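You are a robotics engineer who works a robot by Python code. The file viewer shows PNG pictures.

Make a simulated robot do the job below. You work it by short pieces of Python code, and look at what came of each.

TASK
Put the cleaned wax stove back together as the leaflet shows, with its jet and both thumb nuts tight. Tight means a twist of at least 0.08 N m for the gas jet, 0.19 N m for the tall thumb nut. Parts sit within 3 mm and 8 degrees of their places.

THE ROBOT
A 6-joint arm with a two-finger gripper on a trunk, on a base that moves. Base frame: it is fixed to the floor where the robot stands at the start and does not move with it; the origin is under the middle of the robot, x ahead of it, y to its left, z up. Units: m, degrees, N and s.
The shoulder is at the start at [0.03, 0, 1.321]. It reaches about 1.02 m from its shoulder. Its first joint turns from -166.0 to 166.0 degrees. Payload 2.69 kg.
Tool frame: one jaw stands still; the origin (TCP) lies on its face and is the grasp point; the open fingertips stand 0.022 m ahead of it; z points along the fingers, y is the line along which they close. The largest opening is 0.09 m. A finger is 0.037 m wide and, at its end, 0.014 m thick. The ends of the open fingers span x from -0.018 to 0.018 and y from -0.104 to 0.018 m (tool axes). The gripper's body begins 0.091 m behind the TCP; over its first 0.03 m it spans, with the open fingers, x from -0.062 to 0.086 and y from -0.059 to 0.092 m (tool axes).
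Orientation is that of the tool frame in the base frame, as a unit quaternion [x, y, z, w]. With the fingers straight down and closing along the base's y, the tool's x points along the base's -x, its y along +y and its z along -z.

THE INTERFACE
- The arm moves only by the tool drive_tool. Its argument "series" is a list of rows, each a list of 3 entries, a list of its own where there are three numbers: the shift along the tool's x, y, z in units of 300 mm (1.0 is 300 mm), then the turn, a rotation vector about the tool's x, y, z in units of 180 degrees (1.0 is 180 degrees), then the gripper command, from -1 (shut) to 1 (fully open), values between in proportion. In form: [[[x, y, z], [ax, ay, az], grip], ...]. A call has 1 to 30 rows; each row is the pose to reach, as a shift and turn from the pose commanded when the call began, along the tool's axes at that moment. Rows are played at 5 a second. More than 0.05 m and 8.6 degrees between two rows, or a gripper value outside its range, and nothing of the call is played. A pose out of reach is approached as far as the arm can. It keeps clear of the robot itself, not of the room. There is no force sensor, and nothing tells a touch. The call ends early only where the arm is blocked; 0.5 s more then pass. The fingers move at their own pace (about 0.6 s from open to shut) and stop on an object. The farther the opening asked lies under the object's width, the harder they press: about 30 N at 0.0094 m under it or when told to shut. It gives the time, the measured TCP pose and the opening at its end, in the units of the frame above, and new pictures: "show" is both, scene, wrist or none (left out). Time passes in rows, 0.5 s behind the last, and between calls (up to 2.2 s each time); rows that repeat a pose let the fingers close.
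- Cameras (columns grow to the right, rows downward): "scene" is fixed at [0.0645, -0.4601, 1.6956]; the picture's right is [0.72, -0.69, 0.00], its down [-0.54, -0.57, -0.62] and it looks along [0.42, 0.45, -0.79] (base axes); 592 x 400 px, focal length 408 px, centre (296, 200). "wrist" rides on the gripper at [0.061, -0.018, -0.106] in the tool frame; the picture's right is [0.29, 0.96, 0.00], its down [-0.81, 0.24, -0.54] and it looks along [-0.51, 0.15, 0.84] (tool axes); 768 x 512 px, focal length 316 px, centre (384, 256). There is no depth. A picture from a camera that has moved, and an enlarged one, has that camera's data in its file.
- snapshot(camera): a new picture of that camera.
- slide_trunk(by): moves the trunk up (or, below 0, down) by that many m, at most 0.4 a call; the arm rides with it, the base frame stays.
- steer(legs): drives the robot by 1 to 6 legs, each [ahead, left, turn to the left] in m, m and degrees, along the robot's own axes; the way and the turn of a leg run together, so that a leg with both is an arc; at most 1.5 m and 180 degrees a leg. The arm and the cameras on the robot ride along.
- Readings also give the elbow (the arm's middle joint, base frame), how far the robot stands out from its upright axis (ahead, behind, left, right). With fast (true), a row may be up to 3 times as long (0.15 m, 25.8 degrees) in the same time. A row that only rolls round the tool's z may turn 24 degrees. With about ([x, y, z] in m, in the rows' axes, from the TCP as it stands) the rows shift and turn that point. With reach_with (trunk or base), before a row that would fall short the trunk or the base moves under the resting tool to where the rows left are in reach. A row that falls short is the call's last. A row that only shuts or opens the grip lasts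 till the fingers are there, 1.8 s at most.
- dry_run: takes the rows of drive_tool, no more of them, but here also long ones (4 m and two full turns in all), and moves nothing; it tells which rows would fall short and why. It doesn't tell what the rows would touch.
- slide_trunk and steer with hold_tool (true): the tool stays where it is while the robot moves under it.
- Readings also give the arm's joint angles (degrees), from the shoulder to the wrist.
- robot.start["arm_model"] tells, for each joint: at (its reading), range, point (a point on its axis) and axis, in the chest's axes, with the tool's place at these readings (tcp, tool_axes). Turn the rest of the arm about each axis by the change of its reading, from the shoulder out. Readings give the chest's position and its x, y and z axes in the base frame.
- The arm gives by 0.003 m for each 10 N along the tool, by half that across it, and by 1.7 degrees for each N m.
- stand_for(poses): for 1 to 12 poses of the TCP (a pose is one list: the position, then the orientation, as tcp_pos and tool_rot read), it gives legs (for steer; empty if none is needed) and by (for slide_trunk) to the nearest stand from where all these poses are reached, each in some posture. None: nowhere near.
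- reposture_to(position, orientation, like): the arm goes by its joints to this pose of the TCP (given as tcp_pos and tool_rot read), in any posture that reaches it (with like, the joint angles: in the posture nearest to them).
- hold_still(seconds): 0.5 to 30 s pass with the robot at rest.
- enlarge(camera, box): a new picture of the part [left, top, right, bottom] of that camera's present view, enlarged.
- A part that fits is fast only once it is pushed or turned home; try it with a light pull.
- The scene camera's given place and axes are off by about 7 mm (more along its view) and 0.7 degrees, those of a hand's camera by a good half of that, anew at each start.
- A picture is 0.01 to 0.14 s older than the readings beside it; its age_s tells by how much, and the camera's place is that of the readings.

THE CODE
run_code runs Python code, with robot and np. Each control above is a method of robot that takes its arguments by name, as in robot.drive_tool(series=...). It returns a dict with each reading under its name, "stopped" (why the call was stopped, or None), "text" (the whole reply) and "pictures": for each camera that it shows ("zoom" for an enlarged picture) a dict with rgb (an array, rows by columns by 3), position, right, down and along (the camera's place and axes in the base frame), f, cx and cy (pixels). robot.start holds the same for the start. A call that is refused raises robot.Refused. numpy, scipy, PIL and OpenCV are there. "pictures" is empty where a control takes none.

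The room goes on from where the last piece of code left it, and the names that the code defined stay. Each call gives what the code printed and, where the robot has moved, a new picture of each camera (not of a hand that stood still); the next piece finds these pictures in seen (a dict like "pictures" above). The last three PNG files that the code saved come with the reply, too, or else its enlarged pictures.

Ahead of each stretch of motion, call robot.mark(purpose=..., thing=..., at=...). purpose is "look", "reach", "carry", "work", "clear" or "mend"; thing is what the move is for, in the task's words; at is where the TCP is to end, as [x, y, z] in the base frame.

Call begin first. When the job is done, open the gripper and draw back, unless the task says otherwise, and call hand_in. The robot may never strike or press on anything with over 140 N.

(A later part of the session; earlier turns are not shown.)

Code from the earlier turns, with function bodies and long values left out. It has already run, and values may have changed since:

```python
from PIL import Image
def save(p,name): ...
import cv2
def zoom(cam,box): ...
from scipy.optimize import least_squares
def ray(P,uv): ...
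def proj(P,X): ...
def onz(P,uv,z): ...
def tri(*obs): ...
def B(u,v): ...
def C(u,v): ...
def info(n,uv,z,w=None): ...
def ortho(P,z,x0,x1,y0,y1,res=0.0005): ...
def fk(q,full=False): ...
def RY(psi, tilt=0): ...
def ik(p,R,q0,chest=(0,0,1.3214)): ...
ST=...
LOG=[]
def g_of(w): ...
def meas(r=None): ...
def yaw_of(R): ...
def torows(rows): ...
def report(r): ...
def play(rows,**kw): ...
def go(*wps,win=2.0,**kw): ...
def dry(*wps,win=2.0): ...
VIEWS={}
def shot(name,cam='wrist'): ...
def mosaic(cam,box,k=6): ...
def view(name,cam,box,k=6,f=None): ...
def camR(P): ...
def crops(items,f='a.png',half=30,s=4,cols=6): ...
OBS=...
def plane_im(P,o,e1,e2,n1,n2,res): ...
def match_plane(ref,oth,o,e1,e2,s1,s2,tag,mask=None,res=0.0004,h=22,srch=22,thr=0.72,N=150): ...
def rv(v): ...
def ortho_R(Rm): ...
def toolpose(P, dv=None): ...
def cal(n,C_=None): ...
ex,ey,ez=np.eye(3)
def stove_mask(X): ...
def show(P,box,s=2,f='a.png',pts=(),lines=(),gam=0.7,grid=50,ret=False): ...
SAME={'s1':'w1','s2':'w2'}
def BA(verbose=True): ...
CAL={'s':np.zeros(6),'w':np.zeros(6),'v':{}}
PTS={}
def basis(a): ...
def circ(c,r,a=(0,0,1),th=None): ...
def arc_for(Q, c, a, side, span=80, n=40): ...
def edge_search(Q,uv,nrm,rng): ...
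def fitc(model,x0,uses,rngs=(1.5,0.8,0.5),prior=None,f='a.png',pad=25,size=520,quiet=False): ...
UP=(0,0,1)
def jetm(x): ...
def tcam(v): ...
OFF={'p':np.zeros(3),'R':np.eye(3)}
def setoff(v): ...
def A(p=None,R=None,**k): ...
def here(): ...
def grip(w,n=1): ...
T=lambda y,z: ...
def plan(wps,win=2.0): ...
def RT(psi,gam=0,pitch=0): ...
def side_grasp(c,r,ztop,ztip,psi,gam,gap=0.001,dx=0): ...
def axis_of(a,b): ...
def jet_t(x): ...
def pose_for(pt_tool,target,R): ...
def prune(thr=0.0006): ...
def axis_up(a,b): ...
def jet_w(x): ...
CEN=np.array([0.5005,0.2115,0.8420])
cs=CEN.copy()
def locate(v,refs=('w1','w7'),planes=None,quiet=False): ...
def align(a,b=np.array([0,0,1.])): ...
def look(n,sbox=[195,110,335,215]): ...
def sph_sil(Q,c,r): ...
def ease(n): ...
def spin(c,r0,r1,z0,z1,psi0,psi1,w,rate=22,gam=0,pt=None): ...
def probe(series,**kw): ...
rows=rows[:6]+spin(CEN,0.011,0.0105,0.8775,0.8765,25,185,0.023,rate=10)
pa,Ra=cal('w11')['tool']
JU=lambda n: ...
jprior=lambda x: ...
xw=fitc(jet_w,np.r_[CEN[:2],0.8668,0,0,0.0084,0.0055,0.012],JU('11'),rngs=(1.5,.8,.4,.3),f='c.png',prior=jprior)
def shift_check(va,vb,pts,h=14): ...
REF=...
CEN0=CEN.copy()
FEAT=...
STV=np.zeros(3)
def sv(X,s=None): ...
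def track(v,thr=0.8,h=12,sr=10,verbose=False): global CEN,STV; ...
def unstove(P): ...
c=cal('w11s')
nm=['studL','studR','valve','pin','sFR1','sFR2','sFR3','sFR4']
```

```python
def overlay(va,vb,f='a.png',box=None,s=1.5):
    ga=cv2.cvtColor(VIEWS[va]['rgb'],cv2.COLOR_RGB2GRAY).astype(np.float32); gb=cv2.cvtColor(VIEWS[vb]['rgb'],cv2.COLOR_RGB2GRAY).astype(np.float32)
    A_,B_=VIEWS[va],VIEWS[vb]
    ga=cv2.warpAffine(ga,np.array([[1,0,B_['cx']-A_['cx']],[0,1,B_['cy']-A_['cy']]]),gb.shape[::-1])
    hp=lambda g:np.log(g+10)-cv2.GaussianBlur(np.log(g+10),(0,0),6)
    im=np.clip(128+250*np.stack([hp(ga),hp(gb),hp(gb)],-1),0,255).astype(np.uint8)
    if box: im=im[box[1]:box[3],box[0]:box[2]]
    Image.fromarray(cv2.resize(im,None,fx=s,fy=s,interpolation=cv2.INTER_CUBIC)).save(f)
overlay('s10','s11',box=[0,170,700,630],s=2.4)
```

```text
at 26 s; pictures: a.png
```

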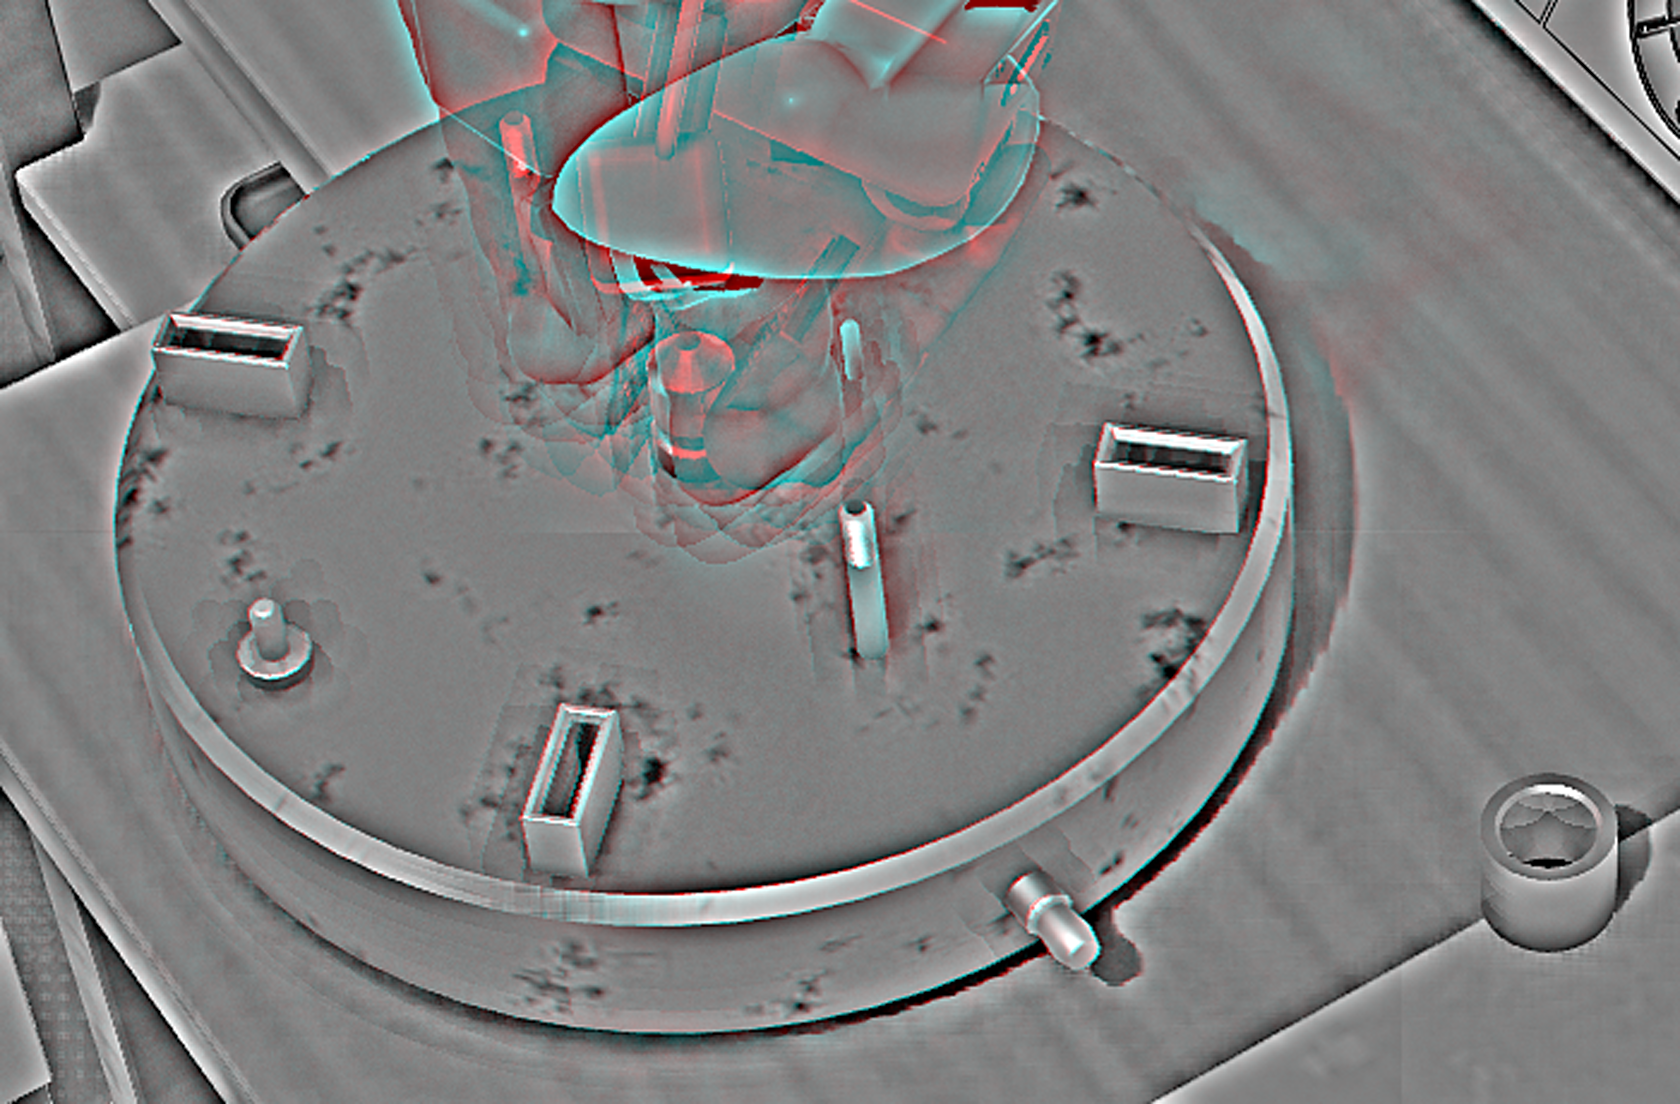

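```python
def hpim(P):
    g=np.log(cv2.cvtColor(P['rgb'],cv2.COLOR_RGB2GRAY).astype(np.float32)+10); return cv2.GaussianBlur(g,(0,0),1.6)-cv2.GaussianBlur(g,(0,0),7)
HREF=hpim(VIEWS['sref']); m_=np.zeros(HREF.shape,np.uint8)
cv2.fillPoly(m_,[proj(cal('sref'),circ(CEN0,0.101)).astype(np.int32)],1)
FP=cv2.goodFeaturesToTrack(HREF,140,0.002,14,mask=m_,blockSize=7)[:,0].astype(int); FP=np.vstack([FP,[[447,802]]])
def track(v,thr=0.85,h=13,sr=10):
    global STV,CEN
    a=HREF; b=hpim(VIEWS[v]); ca,cb=cal('sref'),cal(v); X=[];Y=[]
    for u_,v_ in FP:
        X0=onz(ca,(u_,v_),0.842); ib=np.round(proj(cb,sv(X0))).astype(int)
        if min(ib)<h+sr or ib[0]>=b.shape[1]-h-sr or ib[1]>=b.shape[0]-h-sr: continue
        c=cv2.matchTemplate(b[ib[1]-h-sr:ib[1]+h+sr+1,ib[0]-h-sr:ib[0]+h+sr+1],a[v_-h:v_+h+1,u_-h:u_+h+1],cv2.TM_CCOEFF_NORMED)
        j,i=np.unravel_index(c[1:-1,1:-1].argmax(),c[1:-1,1:-1].shape); j+=1;i+=1
        if c[j,i]<thr: continue
        dx=(c[j,i-1]-c[j,i+1])/(2*(c[j,i-1]-2*c[j,i]+c[j,i+1])); dy=(c[j-1,i]-c[j+1,i])/(2*(c[j-1,i]-2*c[j,i]+c[j+1,i]))
        X.append(X0);Y.append(onz(cb,ib+np.array([i+dx-sr,j+dy-sr]),0.842))
    if len(X)<5: print('stove: too few features',len(X))
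    else:
        X=np.array(X);Y=np.array(Y); s0=STV+np.r_[np.median(Y-sv(X),0)[:2],0]
        s=least_squares(lambda s:((sv(X,s)-Y)[:,:2]/1e-4).ravel(),s0,loss='cauchy',x_scale=1e-3)
        STV=s.x; CEN=sv(CEN0)
        print('stove shift mm',(STV[:2]*1000).round(2),'turn deg %.2f'%np.degrees(STV[2]),len(X),'feat, res %.2f'%(np.median(np.abs(s.fun))*0.1))
    VIEWS[v]['stv']=STV.copy()
    if v in SAME: VIEWS[SAME[v]]['stv']=STV.copy()
STV=np.zeros(3); track('s10'); track('s11')
VIEWS['w11s']=unstove(VIEWS['w11'])
for n,d in {'studL':(-2.5,0.2),'studR':(-1,4.8),'valve':(-2.5,-0.5),'pin':(-2,1),'sFR1':(-0.7,2.2),'sFR2':(0.5,0),'sFR3':(-0.5,0.7),'sFR4':(-1.3,0)}.items(): OBS[n]['w11s']=tuple(proj(c,PTS[n])+d)
c7=cal('w7')
for n,d in {'studR':(0,1),'valve':(2,0),'sFR1':(-1.5,0),'sFR2':(-1,3),'sFR3':(0,0),'sFR4':(1,3)}.items(): OBS[n]['w7']=tuple(proj(c7,PTS[n])+d)
BA(False); prune(); BA()
for v in ['w1','w2','w4','w7','w10','w11s']:
    P=VIEWS[v]; p,R=cal(v)['tool']; print(v,'true-cmd',((p-P['cmd'][0])*1000).round(1))
```

```text
stove shift mm [ 0.   -0.05] turn deg 0.00 85 feat, res 0.05
stove shift mm [ 0.19 -0.54] turn deg 0.00 82 feat, res 0.07
pruned 2
scene [ 7.0762  3.359  -6.2487] [ 0.4098 -0.0722 -0.0747] wrist [ 1.99   -0.8204 -6.1097] [ 0.5013 -0.3241  0.0455] ztop 0.8426070237155449
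w1 [-0.34 -0.45 -0.27] [-0.01 -0.13 -0.01]
w10 [-0.14  0.06 -0.99] [-0.07  0.06 -0.06]
w11s [ 0.47 -0.07  0.23] [-0.    0.04  0.04]
w2 [-0.47  0.15  0.49] [-0.1  -0.01  0.  ]
w3 [-0.14  0.12  0.77] [ 0.05 -0.06  0.08]
w4 [ 0.83 -0.66 -0.16] [-0.01  0.02 -0.07]
w7 [0.06 0.77 0.24] [ 0.13  0.03 -0.  ]
wz [-0.25  0.05 -0.3 ] [ 0.03 -0.02  0.02]
{'L': 0.38, 's2': 0.42, 'w1': 0.39, 'w10': 1.05, 'w11s': 0.32, 'w2': 0.4, 'w3': 0.22, 'w4': 0.27, 'w7': 0.55, 'wz': 0.33, 'TF1': 0.64, 'TF2': 0.58, 'TM1': 0.37, 'TM2': 0.72, 'TM3': 0.39, 'TPV': 0.06, 'TK': 0.55, 'plane': 0.11, 'pad': 0.45, 'ps': 0.76, 'pw': 1.23, 'pv': 0.57}
jet [0.6728 0.2056 0.8149]
c [0.5002 0.2112 0.8594]
pin [0.5346 0.2064 0.8574]
studL [0.5088 0.2736 0.8823]
studR [0.4912 0.149  0.8822]
valve [0.4072 0.2243 0.859 ]
sFR1 [0.5605 0.1221 0.8584]
sFR2 [0.5687 0.1285 0.8583]
sFR3 [0.5439 0.1442 0.8585]
sFR4 [0.5523 0.1503 0.8583]
F1 [14.8  0.6 22.2]
F2 [-14.7   0.4  22.3]
M1 [ 13.  -37.7 -25.3]
M2 [-12.6 -37.6 -25.2]
M3 [ 13.1 -35.    5. ]
PV [ 12.8 -47.4 -81.1]
K [ 16.5  21.  -29.9]
w1 true-cmd [-1.9 -1.8 -0.2]
w2 true-cmd [-1.   0.1  1.2]
w4 true-cmd [-1.7 -0.5  0.1]
w7 true-cmd [-1.3 -2.9  1. ]
w10 true-cmd [-0.9 -0.9  1. ]
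w11s true-cmd [-0.1 -0.2  0.9]
at 26 s; pictures: none, as the robot has not moved
```

```python
CEN0=np.array([0.5002,0.2113,0.8426]); cs=CEN0.copy(); ZT=0.7977; CEN=sv(CEN0)
def locate(v,refs=('w1','w7','w11s'),mask=None):
    keep={k:dict(o) for k,o in OBS.items()}
    import io,contextlib
    VIEWS[v].setdefault('stv',STV.copy()); s_=VIEWS[v]['stv']; VIEWS['_u']=unstove(VIEWS[v]); CAL['v']['_u']=np.zeros(6)
    X=[]; mask=mask or stove_mask
    for it in range(2):
        X=[];U=[]
        for ref in refs:
            with contextlib.redirect_stdout(io.StringIO()): out=match_plane(ref,'_u',cs-[.14,.14,0],ex,ey,.28,.28,'tmp',mask,thr=0.72)
            for n,ua,ub,_ in out: X.append(onz(cal(ref),ua,cs[2]));U.append(ub)
        if len(X)<5: print('few points',len(X)); break
        X=np.array(X);U=np.array(U)
        def f(x):
            CAL['v']['_u']=x; Q=cal('_u'); dep=(X-Q['position'])@Q['along']
            return np.r_[((proj(Q,X)-U)*(dep/Q['f'])[:,None]/0.00015).ravel(),x/np.r_[[.0005]*3,[.001]*3]]
        s=least_squares(f,CAL['v']['_u'],loss='cauchy',x_scale=0.001); CAL['v']['_u']=s.x
    OBS.clear();OBS.update(keep)
    Rz=rv([0,0,s_[2]]); x=CAL['v']['_u']; CAL['v'][v]=np.r_[Rz@x[:3],Rz@x[3:]]; del VIEWS['_u']
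    if len(X)>=5: print(v,len(X),'pts, med res mm %.2f'%(np.median(np.abs(s.fun))*0.15),'dv',(x[:3]*1000).round(2),'tool',cal(v)['tool'][0])
    setoff(v)
locate('w11')
OFF['p']=np.array([-0.0004,-0.0009,0.0009]); OFF['R']=rv(np.radians([-0.2,0.06,0]))
def ring_pose(c,r,z,psi,gam=0):
    a=A(np.array([c[0],c[1],z])+RT(psi)[:,1]*r,RT(psi,gam)); return a['p'],a['R']
robot.mark(purpose='work',thing='gas jet',at=list(ring_pose(CEN,0.008,0.8735,-140)[0]))
a1=ring_pose(CEN,0.0088,0.8752,185); a2=ring_pose(CEN,0.0081,0.8750,185)
play([(*a1,0.0195),(*a1,0.016),(*a2,0.012),(*a2,0.012)])
rows=spin(CEN,0.0081,0.0081,0.8745,0.8730,185,-140,0.012,rate=12.5); print(len(rows))
play(rows)
look('12'); track('s12'); locate('w12'); pa,Ra=cal('w12')['tool']
xw=fitc(jet_w,np.r_[CEN[:2],0.865,0,0,0.0084,0.0055,0.012],JU('12'),rngs=(2,1.5,.8,.4,.3),f='c.png',prior=jprior)
print('in tool',Ra.T@(xw[:3]-pa)); show('s12',[150,150,450,450],3,'a.png')
```

```text
w11 159 pts, med res mm 0.01 dv [ 0.46 -0.07  0.24] tool [0.5027 0.2015 0.8765]
OFF [ 0.12 -0.69  0.96] [-0.31  0.08 -0.03]
t 27.0 tcp [0.4995 0.2016 0.8766] yaw -175.1 open 0.0156 | meas-cmd mm [-2.  -2.   2.5] deg [-0.08 -0.05 -0.07] q [-23.2, 62.8, 0.0, 103.4, 0.2, 13.4, -161.9] 
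28
t 32.9 tcp [0.505  0.2036 0.8774] yaw -139.8 open 0.0156 | meas-cmd mm [-1.  -1.9  5.3] deg [0.16 0.07 0.24] q [-23.1, 63.2, 0.0, 102.1, 1.3, 14.5, 161.5] 
stove shift mm [ 0.16 -0.69] turn deg -0.00 83 feat, res 0.09
w12 29 pts, med res mm 0.06 dv [0.78 0.22 0.11] tool [0.5056 0.2045 0.8766]
OFF [-0.36 -0.99  4.48] [0.12 0.12 0.37]
fit [ 0.5003  0.2108  0.865  -0.0134  0.0263  0.0082  0.0058  0.012 ] med res mm 0.046
in tool [ 0.     -0.0083  0.0116]
at 33 s; pictures: scene, wrist, c.png, a.png
```

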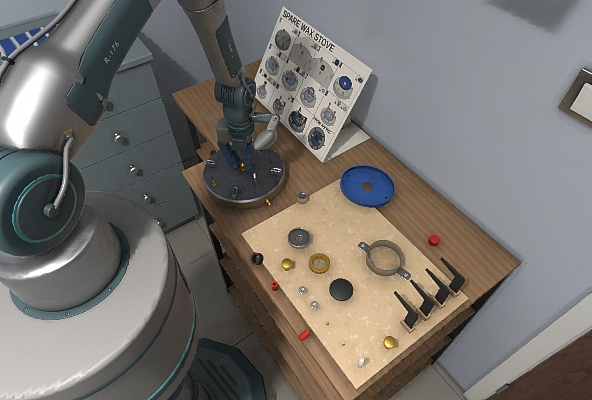

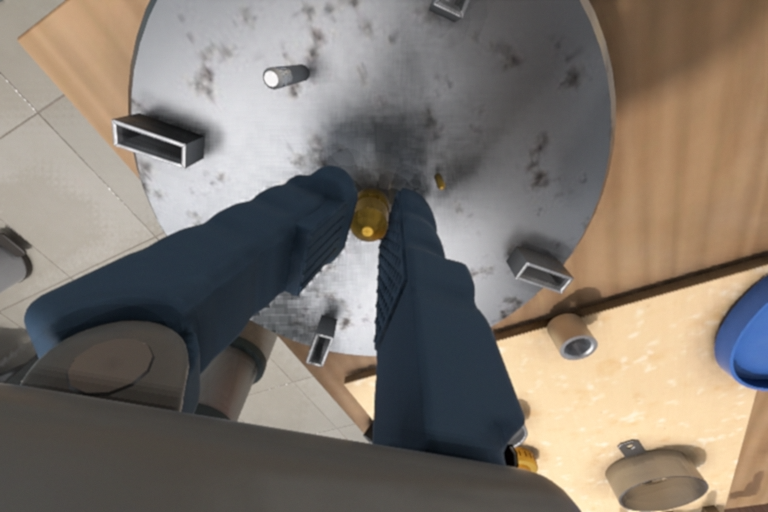

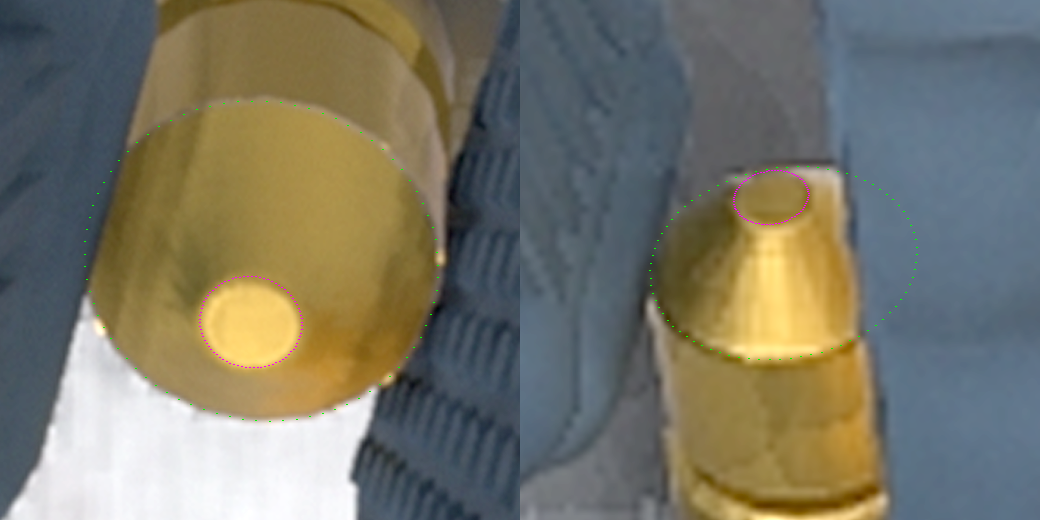

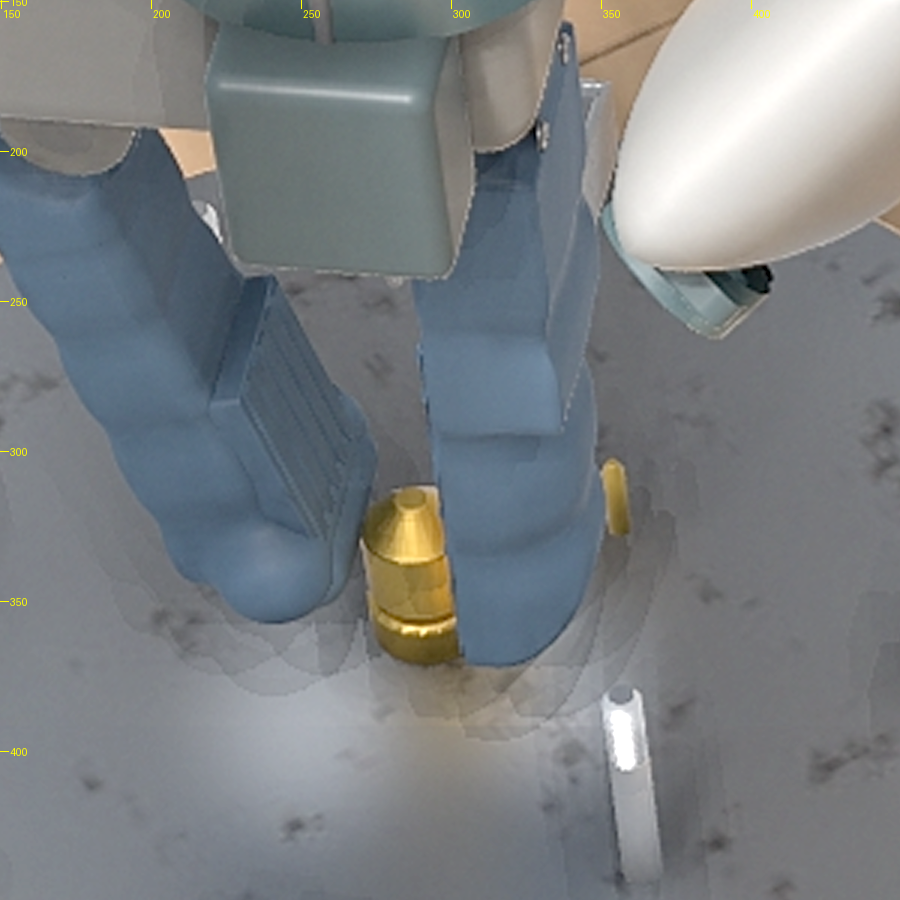

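```python
OFF['p']=np.array([-0.0004,-0.0009,0.0009]); OFF['R']=rv(np.radians([-0.1,0.06,0]))
robot.mark(purpose='work',thing='gas jet',at=list(ring_pose(CEN,0.008,0.869,-145)[0]))
a0=ring_pose(CEN,0.0085,0.8755,-140); a1=ring_pose(CEN,0.0102,0.8750,-140)
rows=[(*a0,0.012),(*a0,0.022),(*a1,0.022)]+spin(CEN,0.0102,0.0100,0.875,0.874,-140,32,0.022,rate=10.5)
a1=ring_pose(CEN,0.0100,0.8715,32); a2=ring_pose(CEN,0.0095,0.8700,32); a3=ring_pose(CEN,0.0085,0.8700,32)
rows+=[(*a1,0.022),(*a2,0.022),(*a2,0.018),(*a3,0.012),(*a3,0.012)]
print(len(rows)); play(rows)
look('13'); track('s13'); locate('w13'); pa,Ra=cal('w13')['tool']
xw=fitc(jet_w,np.r_[CEN[:2],0.865,0,0,0.0084,0.0055,0.012],JU('13'),rngs=(1.5,.8,.4,.3),f='c.png',prior=jprior)
print('in tool',Ra.T@(xw[:3]-pa)); show('s13',[150,150,450,450],3,'a.png'); show('w13',[950,500,1250,800],3,'b.png')
```

```text
26
t 38.9 tcp [0.4951 0.2174 0.8699] yaw 32.0 open 0.017 | meas-cmd mm [-1.2 -1.3  0.8] deg [0.14 0.49 0.05] q [-24.9, 63.8, 0.0, 102.2, 1.8, 14.2, -8.8] 
stove shift mm [-0.2   0.05] turn deg 0.03 81 feat, res 0.07
w13 74 pts, med res mm 0.06 dv [-0.69  1.05  0.5 ] tool [0.4945 0.2185 0.8701]
OFF [-1.79 -0.26  0.98] [0.18 0.61 0.03]
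fit [0.4997 0.2113 0.8653 0.0187 0.0218 0.0085 0.0057 0.012 ] med res mm 0.042
in tool [-0.0007 -0.0089  0.0047]
at 39 s; pictures: scene, wrist, c.png, a.png, b.png
```

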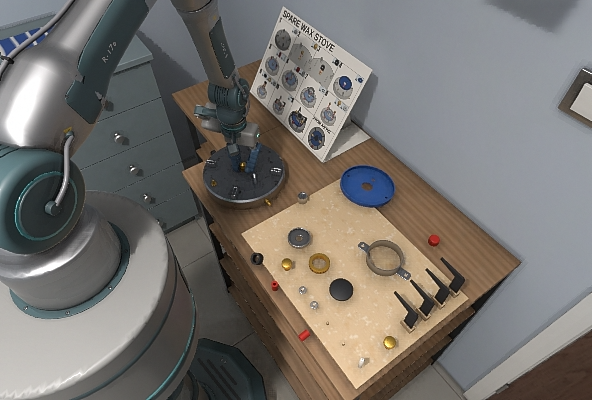

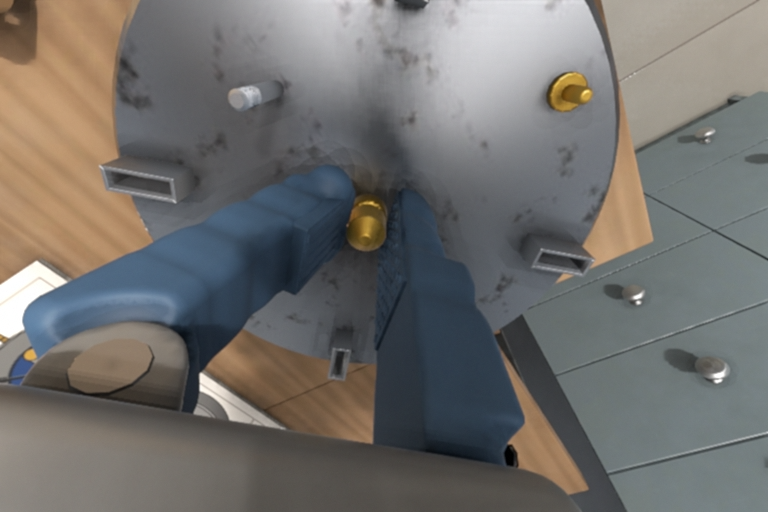

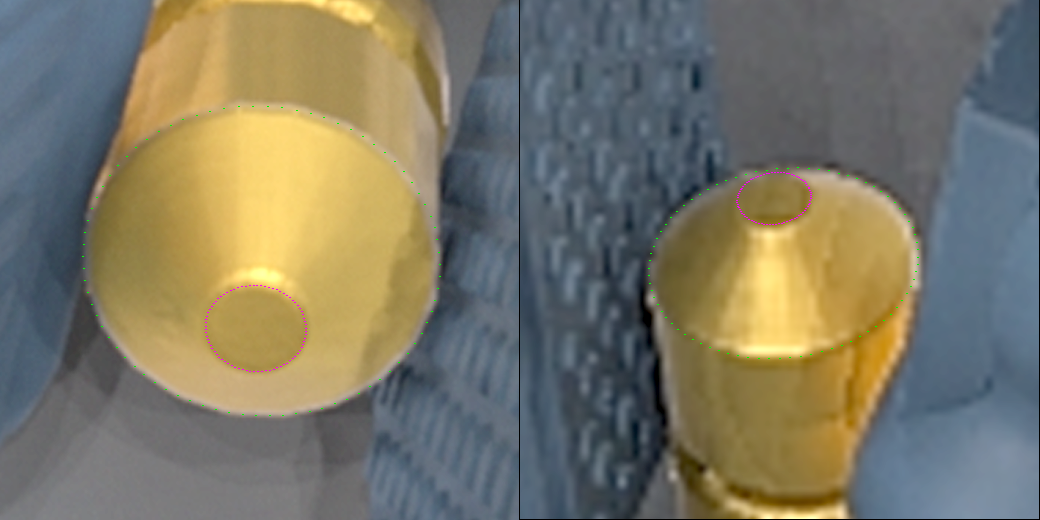

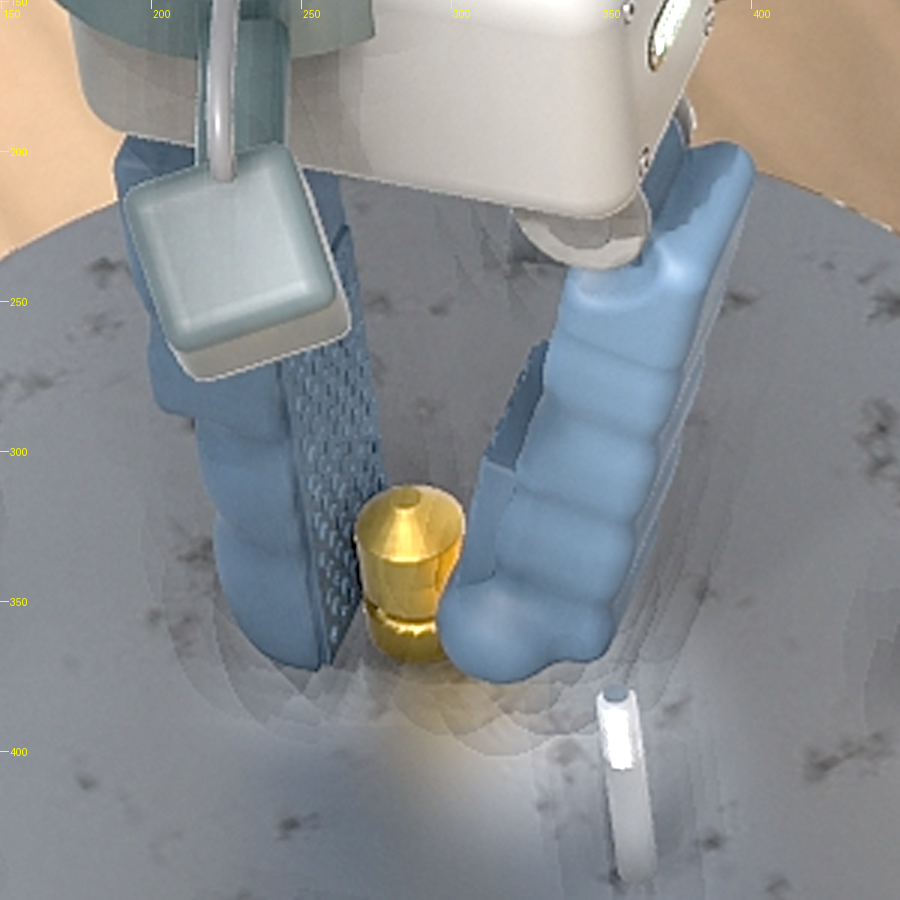

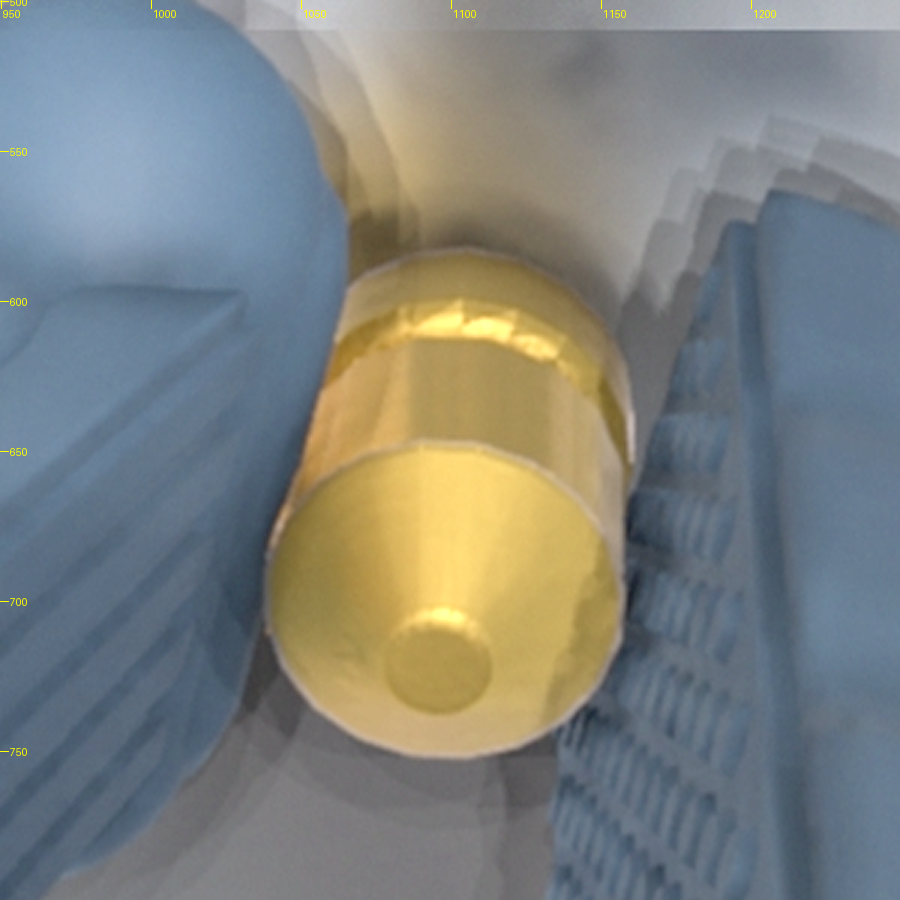

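```python
def jet_pose(psi,zsh,gam=6,gap=0.0,zt=0.0078):
    # the pad touches the shoulder (height zsh) at tool z = zt
    R=RT(psi,gam); c=np.array([CEN[0],CEN[1],zsh])+RT(psi)[:,1]*(0.0080+gap); a=A(c-R[:,2]*zt,R); return a['p'],a['R']
def prog(total,rate):
    n=1
    while np.max(np.diff(np.r_[0,ease(n)]))*abs(total)>rate: n+=1
    return ease(n)
OFF['p']=np.array([-0.0009,-0.0009,0.0009]); OFF['R']=rv(np.radians([0,0.15,0]))
rows=[(ST['p'],ST['R'],0.021),(*jet_pose(32,0.8652,6,0.001,0.0062),0.021),(*jet_pose(32,0.8652,6,0.0005,0.0062),0.017),(*jet_pose(32,0.8652,6,0,0.0062),0.0115),(*jet_pose(32,0.8652,6,0,0.0062),0.0115)]
rows+=[(*jet_pose(32-176*s,0.8652-0.0013*s,6,0,0.0062),0.0115) for s in prog(176,8.3)]
print(len(rows)); play(rows)
look('14'); track('s14'); locate('w14'); pa,Ra=cal('w14')['tool']
xw=fitc(jet_w,np.r_[CEN[:2],0.864,0,0,0.0084,0.0055,0.012],JU('14'),rngs=(1.5,.8,.4,.3),f='c.png',prior=jprior)
print('in tool',Ra.T@(xw[:3]-pa)); show('s14',[150,150,450,450],3,'a.png'); show('w14',[950,500,1250,800],3,'b.png')
```

```text
28
t 45.1 tcp [0.5061 0.2053 0.8726] yaw -129.9 open 0.0156 | meas-cmd mm [ 0.9 -1.   3.4] deg [ 1.13  1.63 14.04] q [-25.2, 63.7, 0.0, 102.5, -18.2, 12.7, 173.0] 
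stove shift mm [-0.21  0.02] turn deg 0.03 86 feat, res 0.08
w14 21 pts, med res mm 0.03 dv [ 0.07  0.33 -0.4 ] tool [0.5066 0.2073 0.8711]
OFF [1.42 1.01 1.93] [ 1.13  1.62 13.98]
fit [ 0.5001  0.2116  0.8645 -0.0208  0.0188  0.0083  0.0058  0.012 ] med res mm 0.051
in tool [-0.001  -0.0082  0.006 ]
at 45 s; pictures: scene, wrist, c.png, a.png, b.png
```

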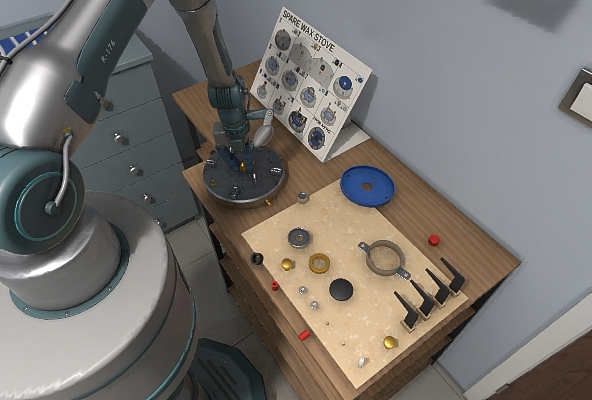

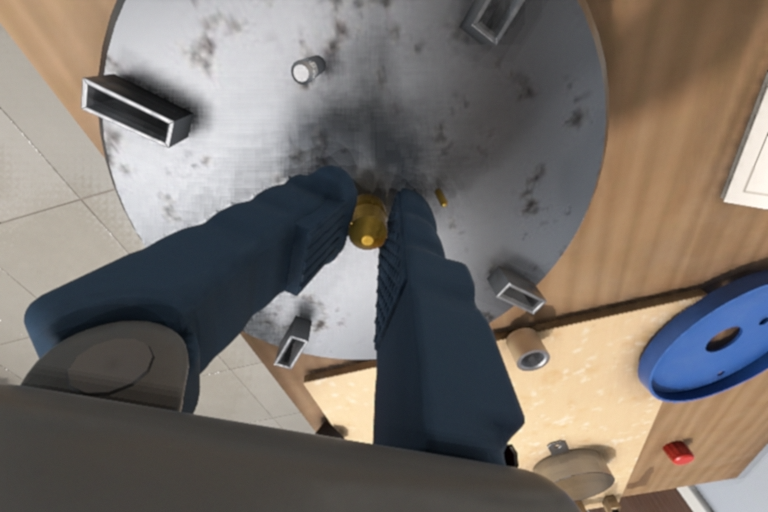

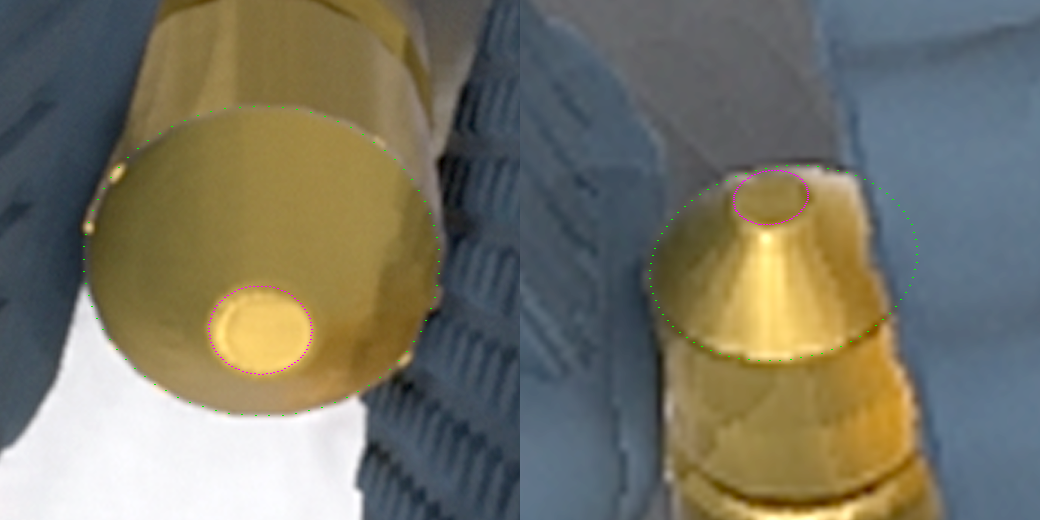

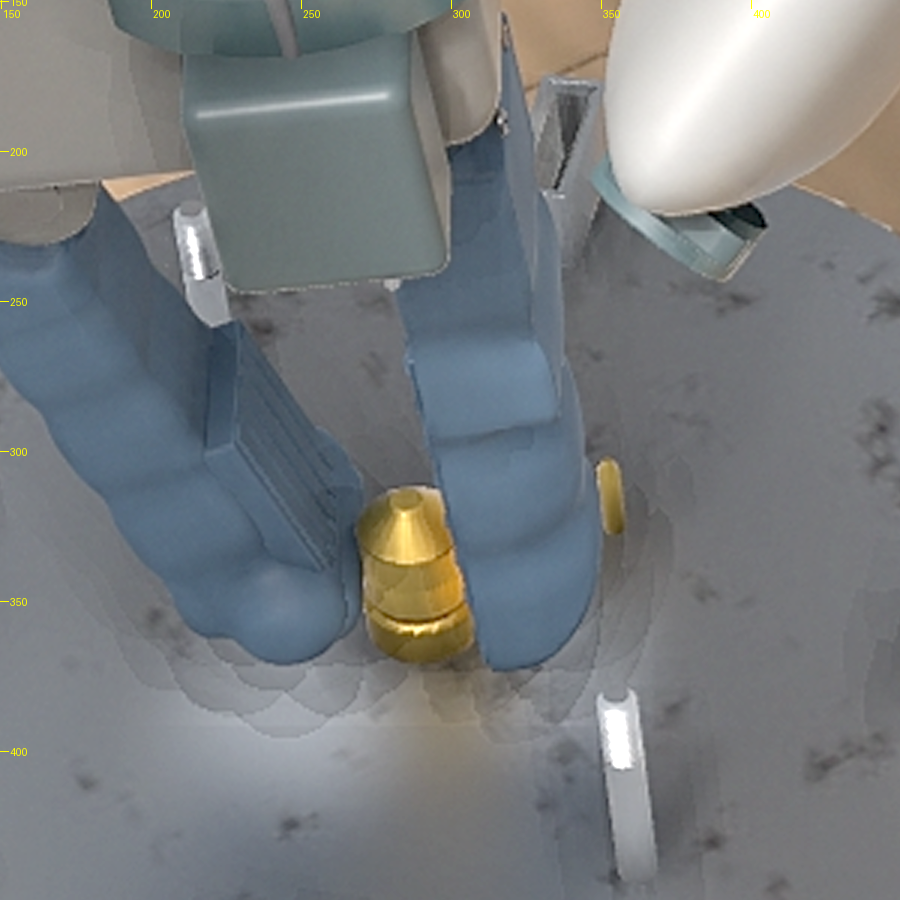

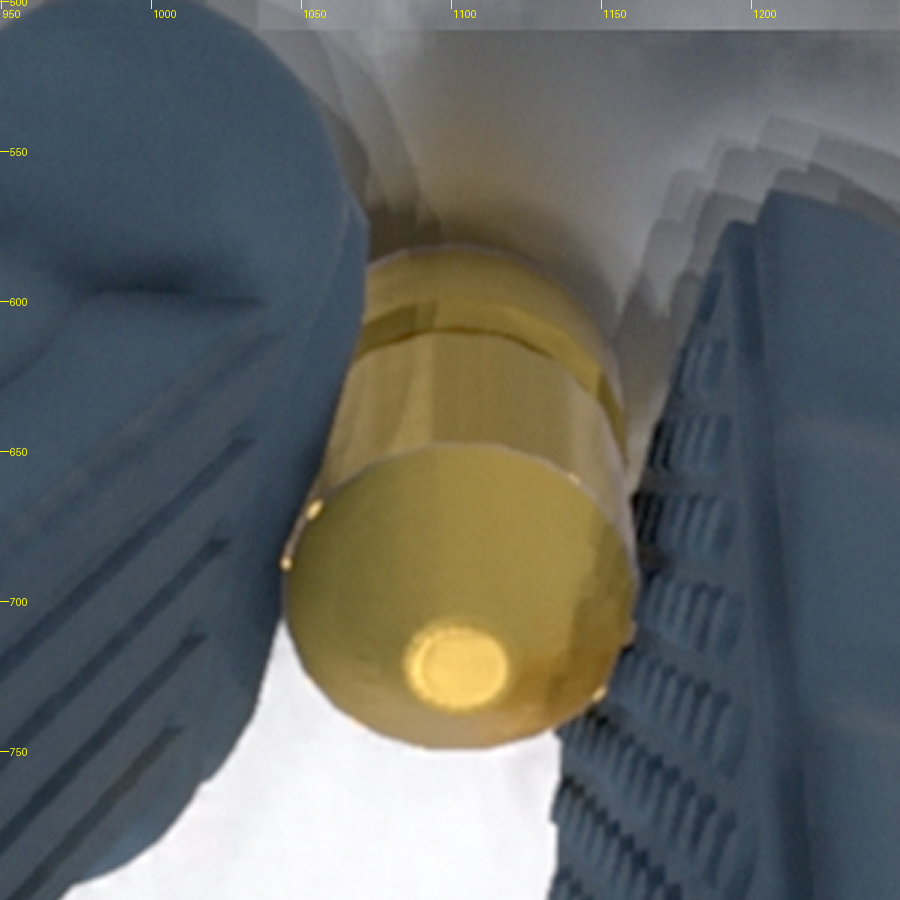

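```python
print(ST['last']['text'])
print(robot.dry_run(series=[[[0,0,0],[0,0,0],g_of(0.0115)]])['text'])
for a in [-5,-10,-15,3]: print(a,robot.dry_run(series=[[[0,0,0],[0,0,a/180],g_of(0.0115)]])['text'])
```

```text
t: 45.1
tcp_pos: [0.5061, 0.2053, 0.8726]
tool_rot: [0.906, 0.423, 0.013, 0.034]
opening: 0.0156
joint angles: [-25.2, 63.7, 0.0, 102.5, -18.2, 12.7, 173.0]
elbow: [0.3755, 0.1615, 1.4641]
out of reach, approached as far as the arm can: row 26 (row 26: joint 6 at its end (1 is at the shoulder); short by 0.002 m and 4.0 degrees)
joints allow a turn about the tool's z of: [0.0, -340.0]
trunk travel left (down, up): [-0.39, 0.15]
robot x, y, heading: [0.0021, 0.0009, -0.2]
stands out: [0.585, 0.27, 0.294, 0.27]
chest position: [0.003, 0.0007, 1.3215]
chest axes: [[1.0, 0.0001, -0.0027], [-0.0001, 1.0, -0.0014], [0.0027, 0.0014, 1.0]]
every row is in reach
-5 every row is in reach
-10 every row is in reach
-15 every row is in reach
3 every row is in reach
at 45 s; pictures: scene, wrist
```

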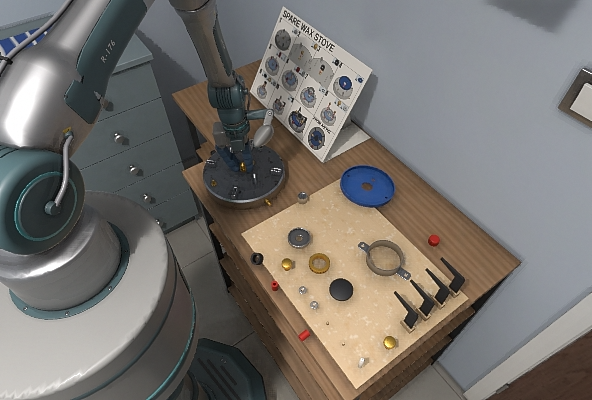

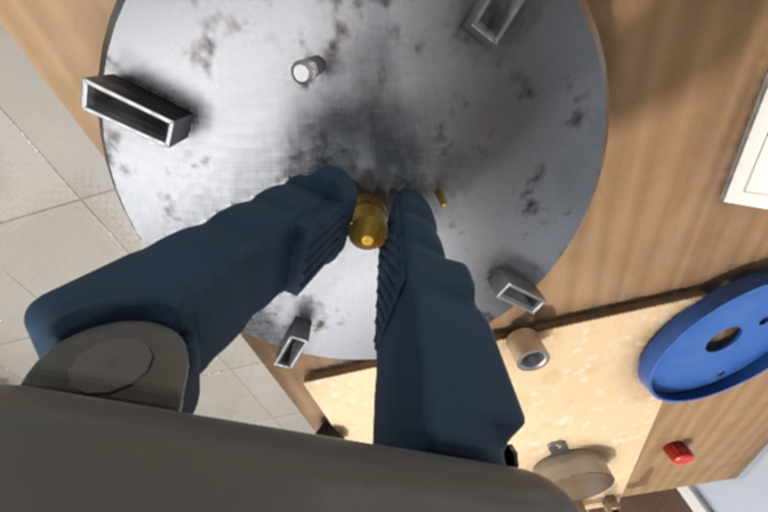

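```python
def play(rows,**kw):
    while rows:
        k=len(rows) if len(rows)<=30 else int(np.ceil(len(rows)/np.ceil(len(rows)/30)))
        part,rows=rows[:k],rows[k:]
        r=robot.drive_tool(series=torows(part),**kw); ST['last']=r
        ST['p'],ST['R'],ST['w']=part[-1]
        report(r); LOG.append((ST['p'],ST['R'],{k:v for k,v in r.items() if k!='pictures'}))
        if r['stopped'] or 'out of reach' in r['text']:
            print(r['text']); p,R=meas(r); ST['p']=p-OFF['p']; ST['R']=OFF['R'].T@R; raise RuntimeError('stopped')
    return r
def joints(rows,show=True):
    """joint angles along rows, by the arm model"""
    q=np.array(ST['last']['joint angles'],float); ch=np.array(ST['last']['chest position'])+[0.001,0.003,-0.005]; Q=[];E=[]
    for p,R,w in rows: q,e=ik(p,R,q,ch); Q.append(q);E.append(e)
    Q=np.array(Q)
    if show: print(len(rows),'rows; q min',Q.min(0).round(0),'max',Q.max(0).round(0),'end',Q[-1].round(0),'max step',np.abs(np.diff(Q,axis=0)).max(0).round(0) if len(Q)>1 else '','err %.1f'%max(E))
    return Q
pa,Ra=cal('w14')['tool']; OFF['p']=np.array([-0.0009,-0.0009,0.0009]); OFF['R']=rv(np.radians([0,0.15,0]))
ST['p']=pa-OFF['p']-[0,0,0.0005]; ST['R']=OFF['R'].T@Ra
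rows=[(ST['p'],ST['R'],0.0215),(*jet_pose(-128,0.8665,6,0.0015,0.0062),0.0215)]
rows+=[(*jet_pose(-128+163*s,0.868,6,0.002,0.0062),0.0215) for s in prog(163,8.3)]
rows+=[(*jet_pose(35,0.866,6,0.002,0.0062),0.0215),(*jet_pose(35,0.8645,6,0.002,0.0062),0.0215)]
joints(rows); play(rows)
look('15'); track('s15'); locate('w15'); pa,Ra=cal('w15')['tool']
xw=fitc(jet_w,np.r_[CEN[:2],0.864,0,0,0.0084,0.0055,0.012],JU('15'),rngs=(1.5,.8,.4,.3),f='c.png',prior=jprior)
print('in tool',Ra.T@(xw[:3]-pa)); show('s15',[240,290,340,390],8,'a.png',grid=10)
```

```text
25 rows; q min [-26.  63.   0. 101. -28.   6. -32.] max [-23.  64.   0. 105.  26.  17. 172.] end [-23.  64.   0. 101.  20.  17. -32.] max step [ 0.  0.  0.  1.  8.  1. 17.] err 8.0
t 50.5 tcp [0.4947 0.218  0.8709] yaw 35.2 open 0.0216 | meas-cmd mm [-0.8 -1.9  1.1] deg [ 0.07 -0.41  0.17] q [-22.4, 63.9, 0.0, 101.8, 21.5, 15.9, -33.5] 
stove shift mm [-0.17  0.03] turn deg 0.02 81 feat, res 0.08
w15 73 pts, med res mm 0.07 dv [-0.13  0.56  0.45] tool [0.4954 0.2181 0.8712]
OFF [-0.11 -1.76  1.39] [ 0.12 -0.37  0.13]
fit [0.4996 0.2111 0.8651 0.0131 0.0126 0.0084 0.0056 0.012 ] med res mm 0.038
in tool [ 0.0007 -0.0088  0.0052]
at 51 s; pictures: scene, wrist, c.png, a.png
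```

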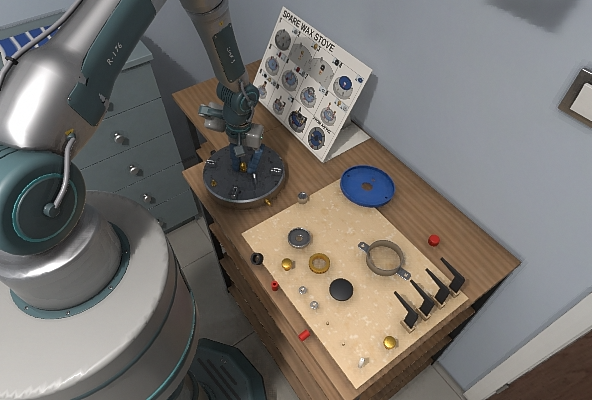

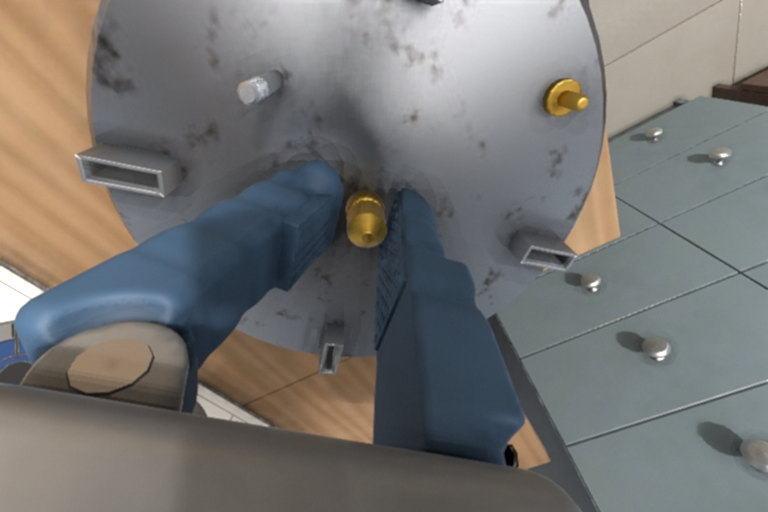

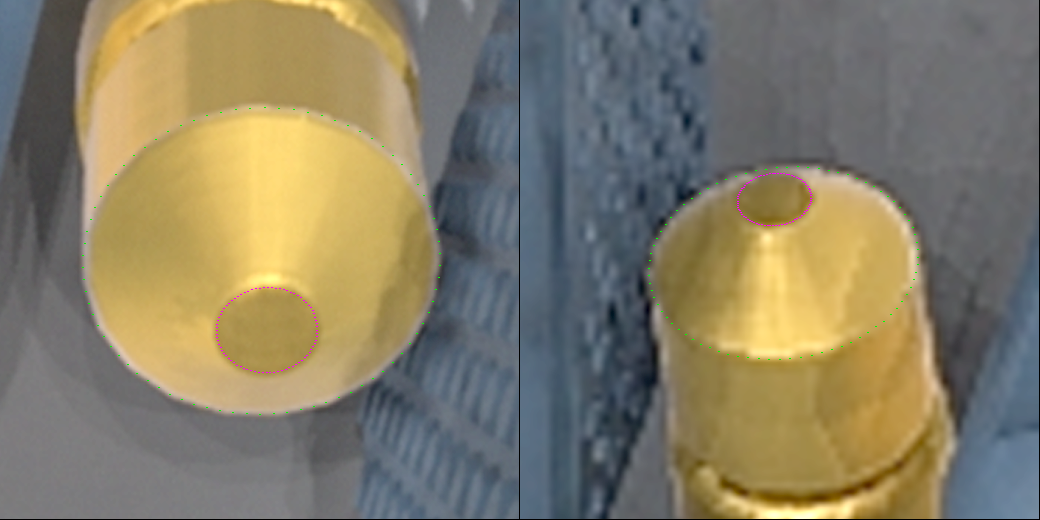

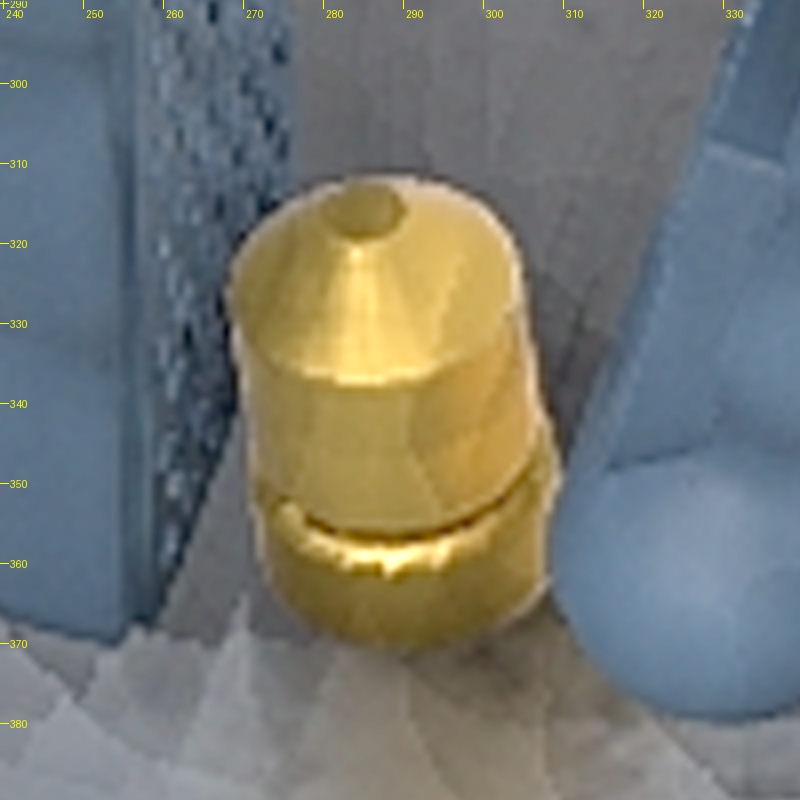

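```python
ims=[]
for n in ['10','12','13','14','15']:
    c_=sv(CEN0,VIEWS['s'+n]['stv']); 
    m=lambda x:{'top':((x[0],x[1],x[2]),0.0024,UP)}
    x=fitc(m,[c_[0],c_[1],0.8727 if n=='10' else 0.8705],[('s'+n,'top','all')],rngs=(.8,.4),prior=lambda x:[((x[:2]-c_[:2])@np.array([0.545,0.838]))/1e-5],f=None,quiet=True)
    print(n,x,(x-c_)*1000)
    u0=proj(cal('s'+n),c_+[0,0,0.014]); ims.append(show('s'+n,[u0[0]-22,u0[1]-36,u0[0]+22,u0[1]+38],8,grid=0,ret=True,lines=[proj(cal('s'+n),circ(c_+[0,0,0.0097],0.0084,th=arc_for(cal('s'+n),c_,UP,'near',n=12)))]))
out=Image.new('RGB',(ims[0].width*5,ims[0].height)); [out.paste(im,(i*ims[0].width,0)) for i,im in enumerate(ims)]; out.save('a.png')
Z=view('w15z','wrist',[330,180,410,260],6); show(Z,[0,0,480,480],2,'b.png',gam=1)
```

```text
10 [0.5005 0.2111 0.873 ] [ 0.2555 -0.1661 30.4348]
12 [0.5002 0.2107 0.871 ] [-0.1603  0.1042 28.3861]
13 [0.4998 0.2115 0.8709] [-0.1921  0.1249 28.3043]
14 [0.4998 0.2114 0.8707] [-0.1944  0.1264 28.0745]
15 [0.4999 0.2114 0.8705] [-0.1655  0.1077 27.9096]
at 51 s; pictures: a.png, b.png
```

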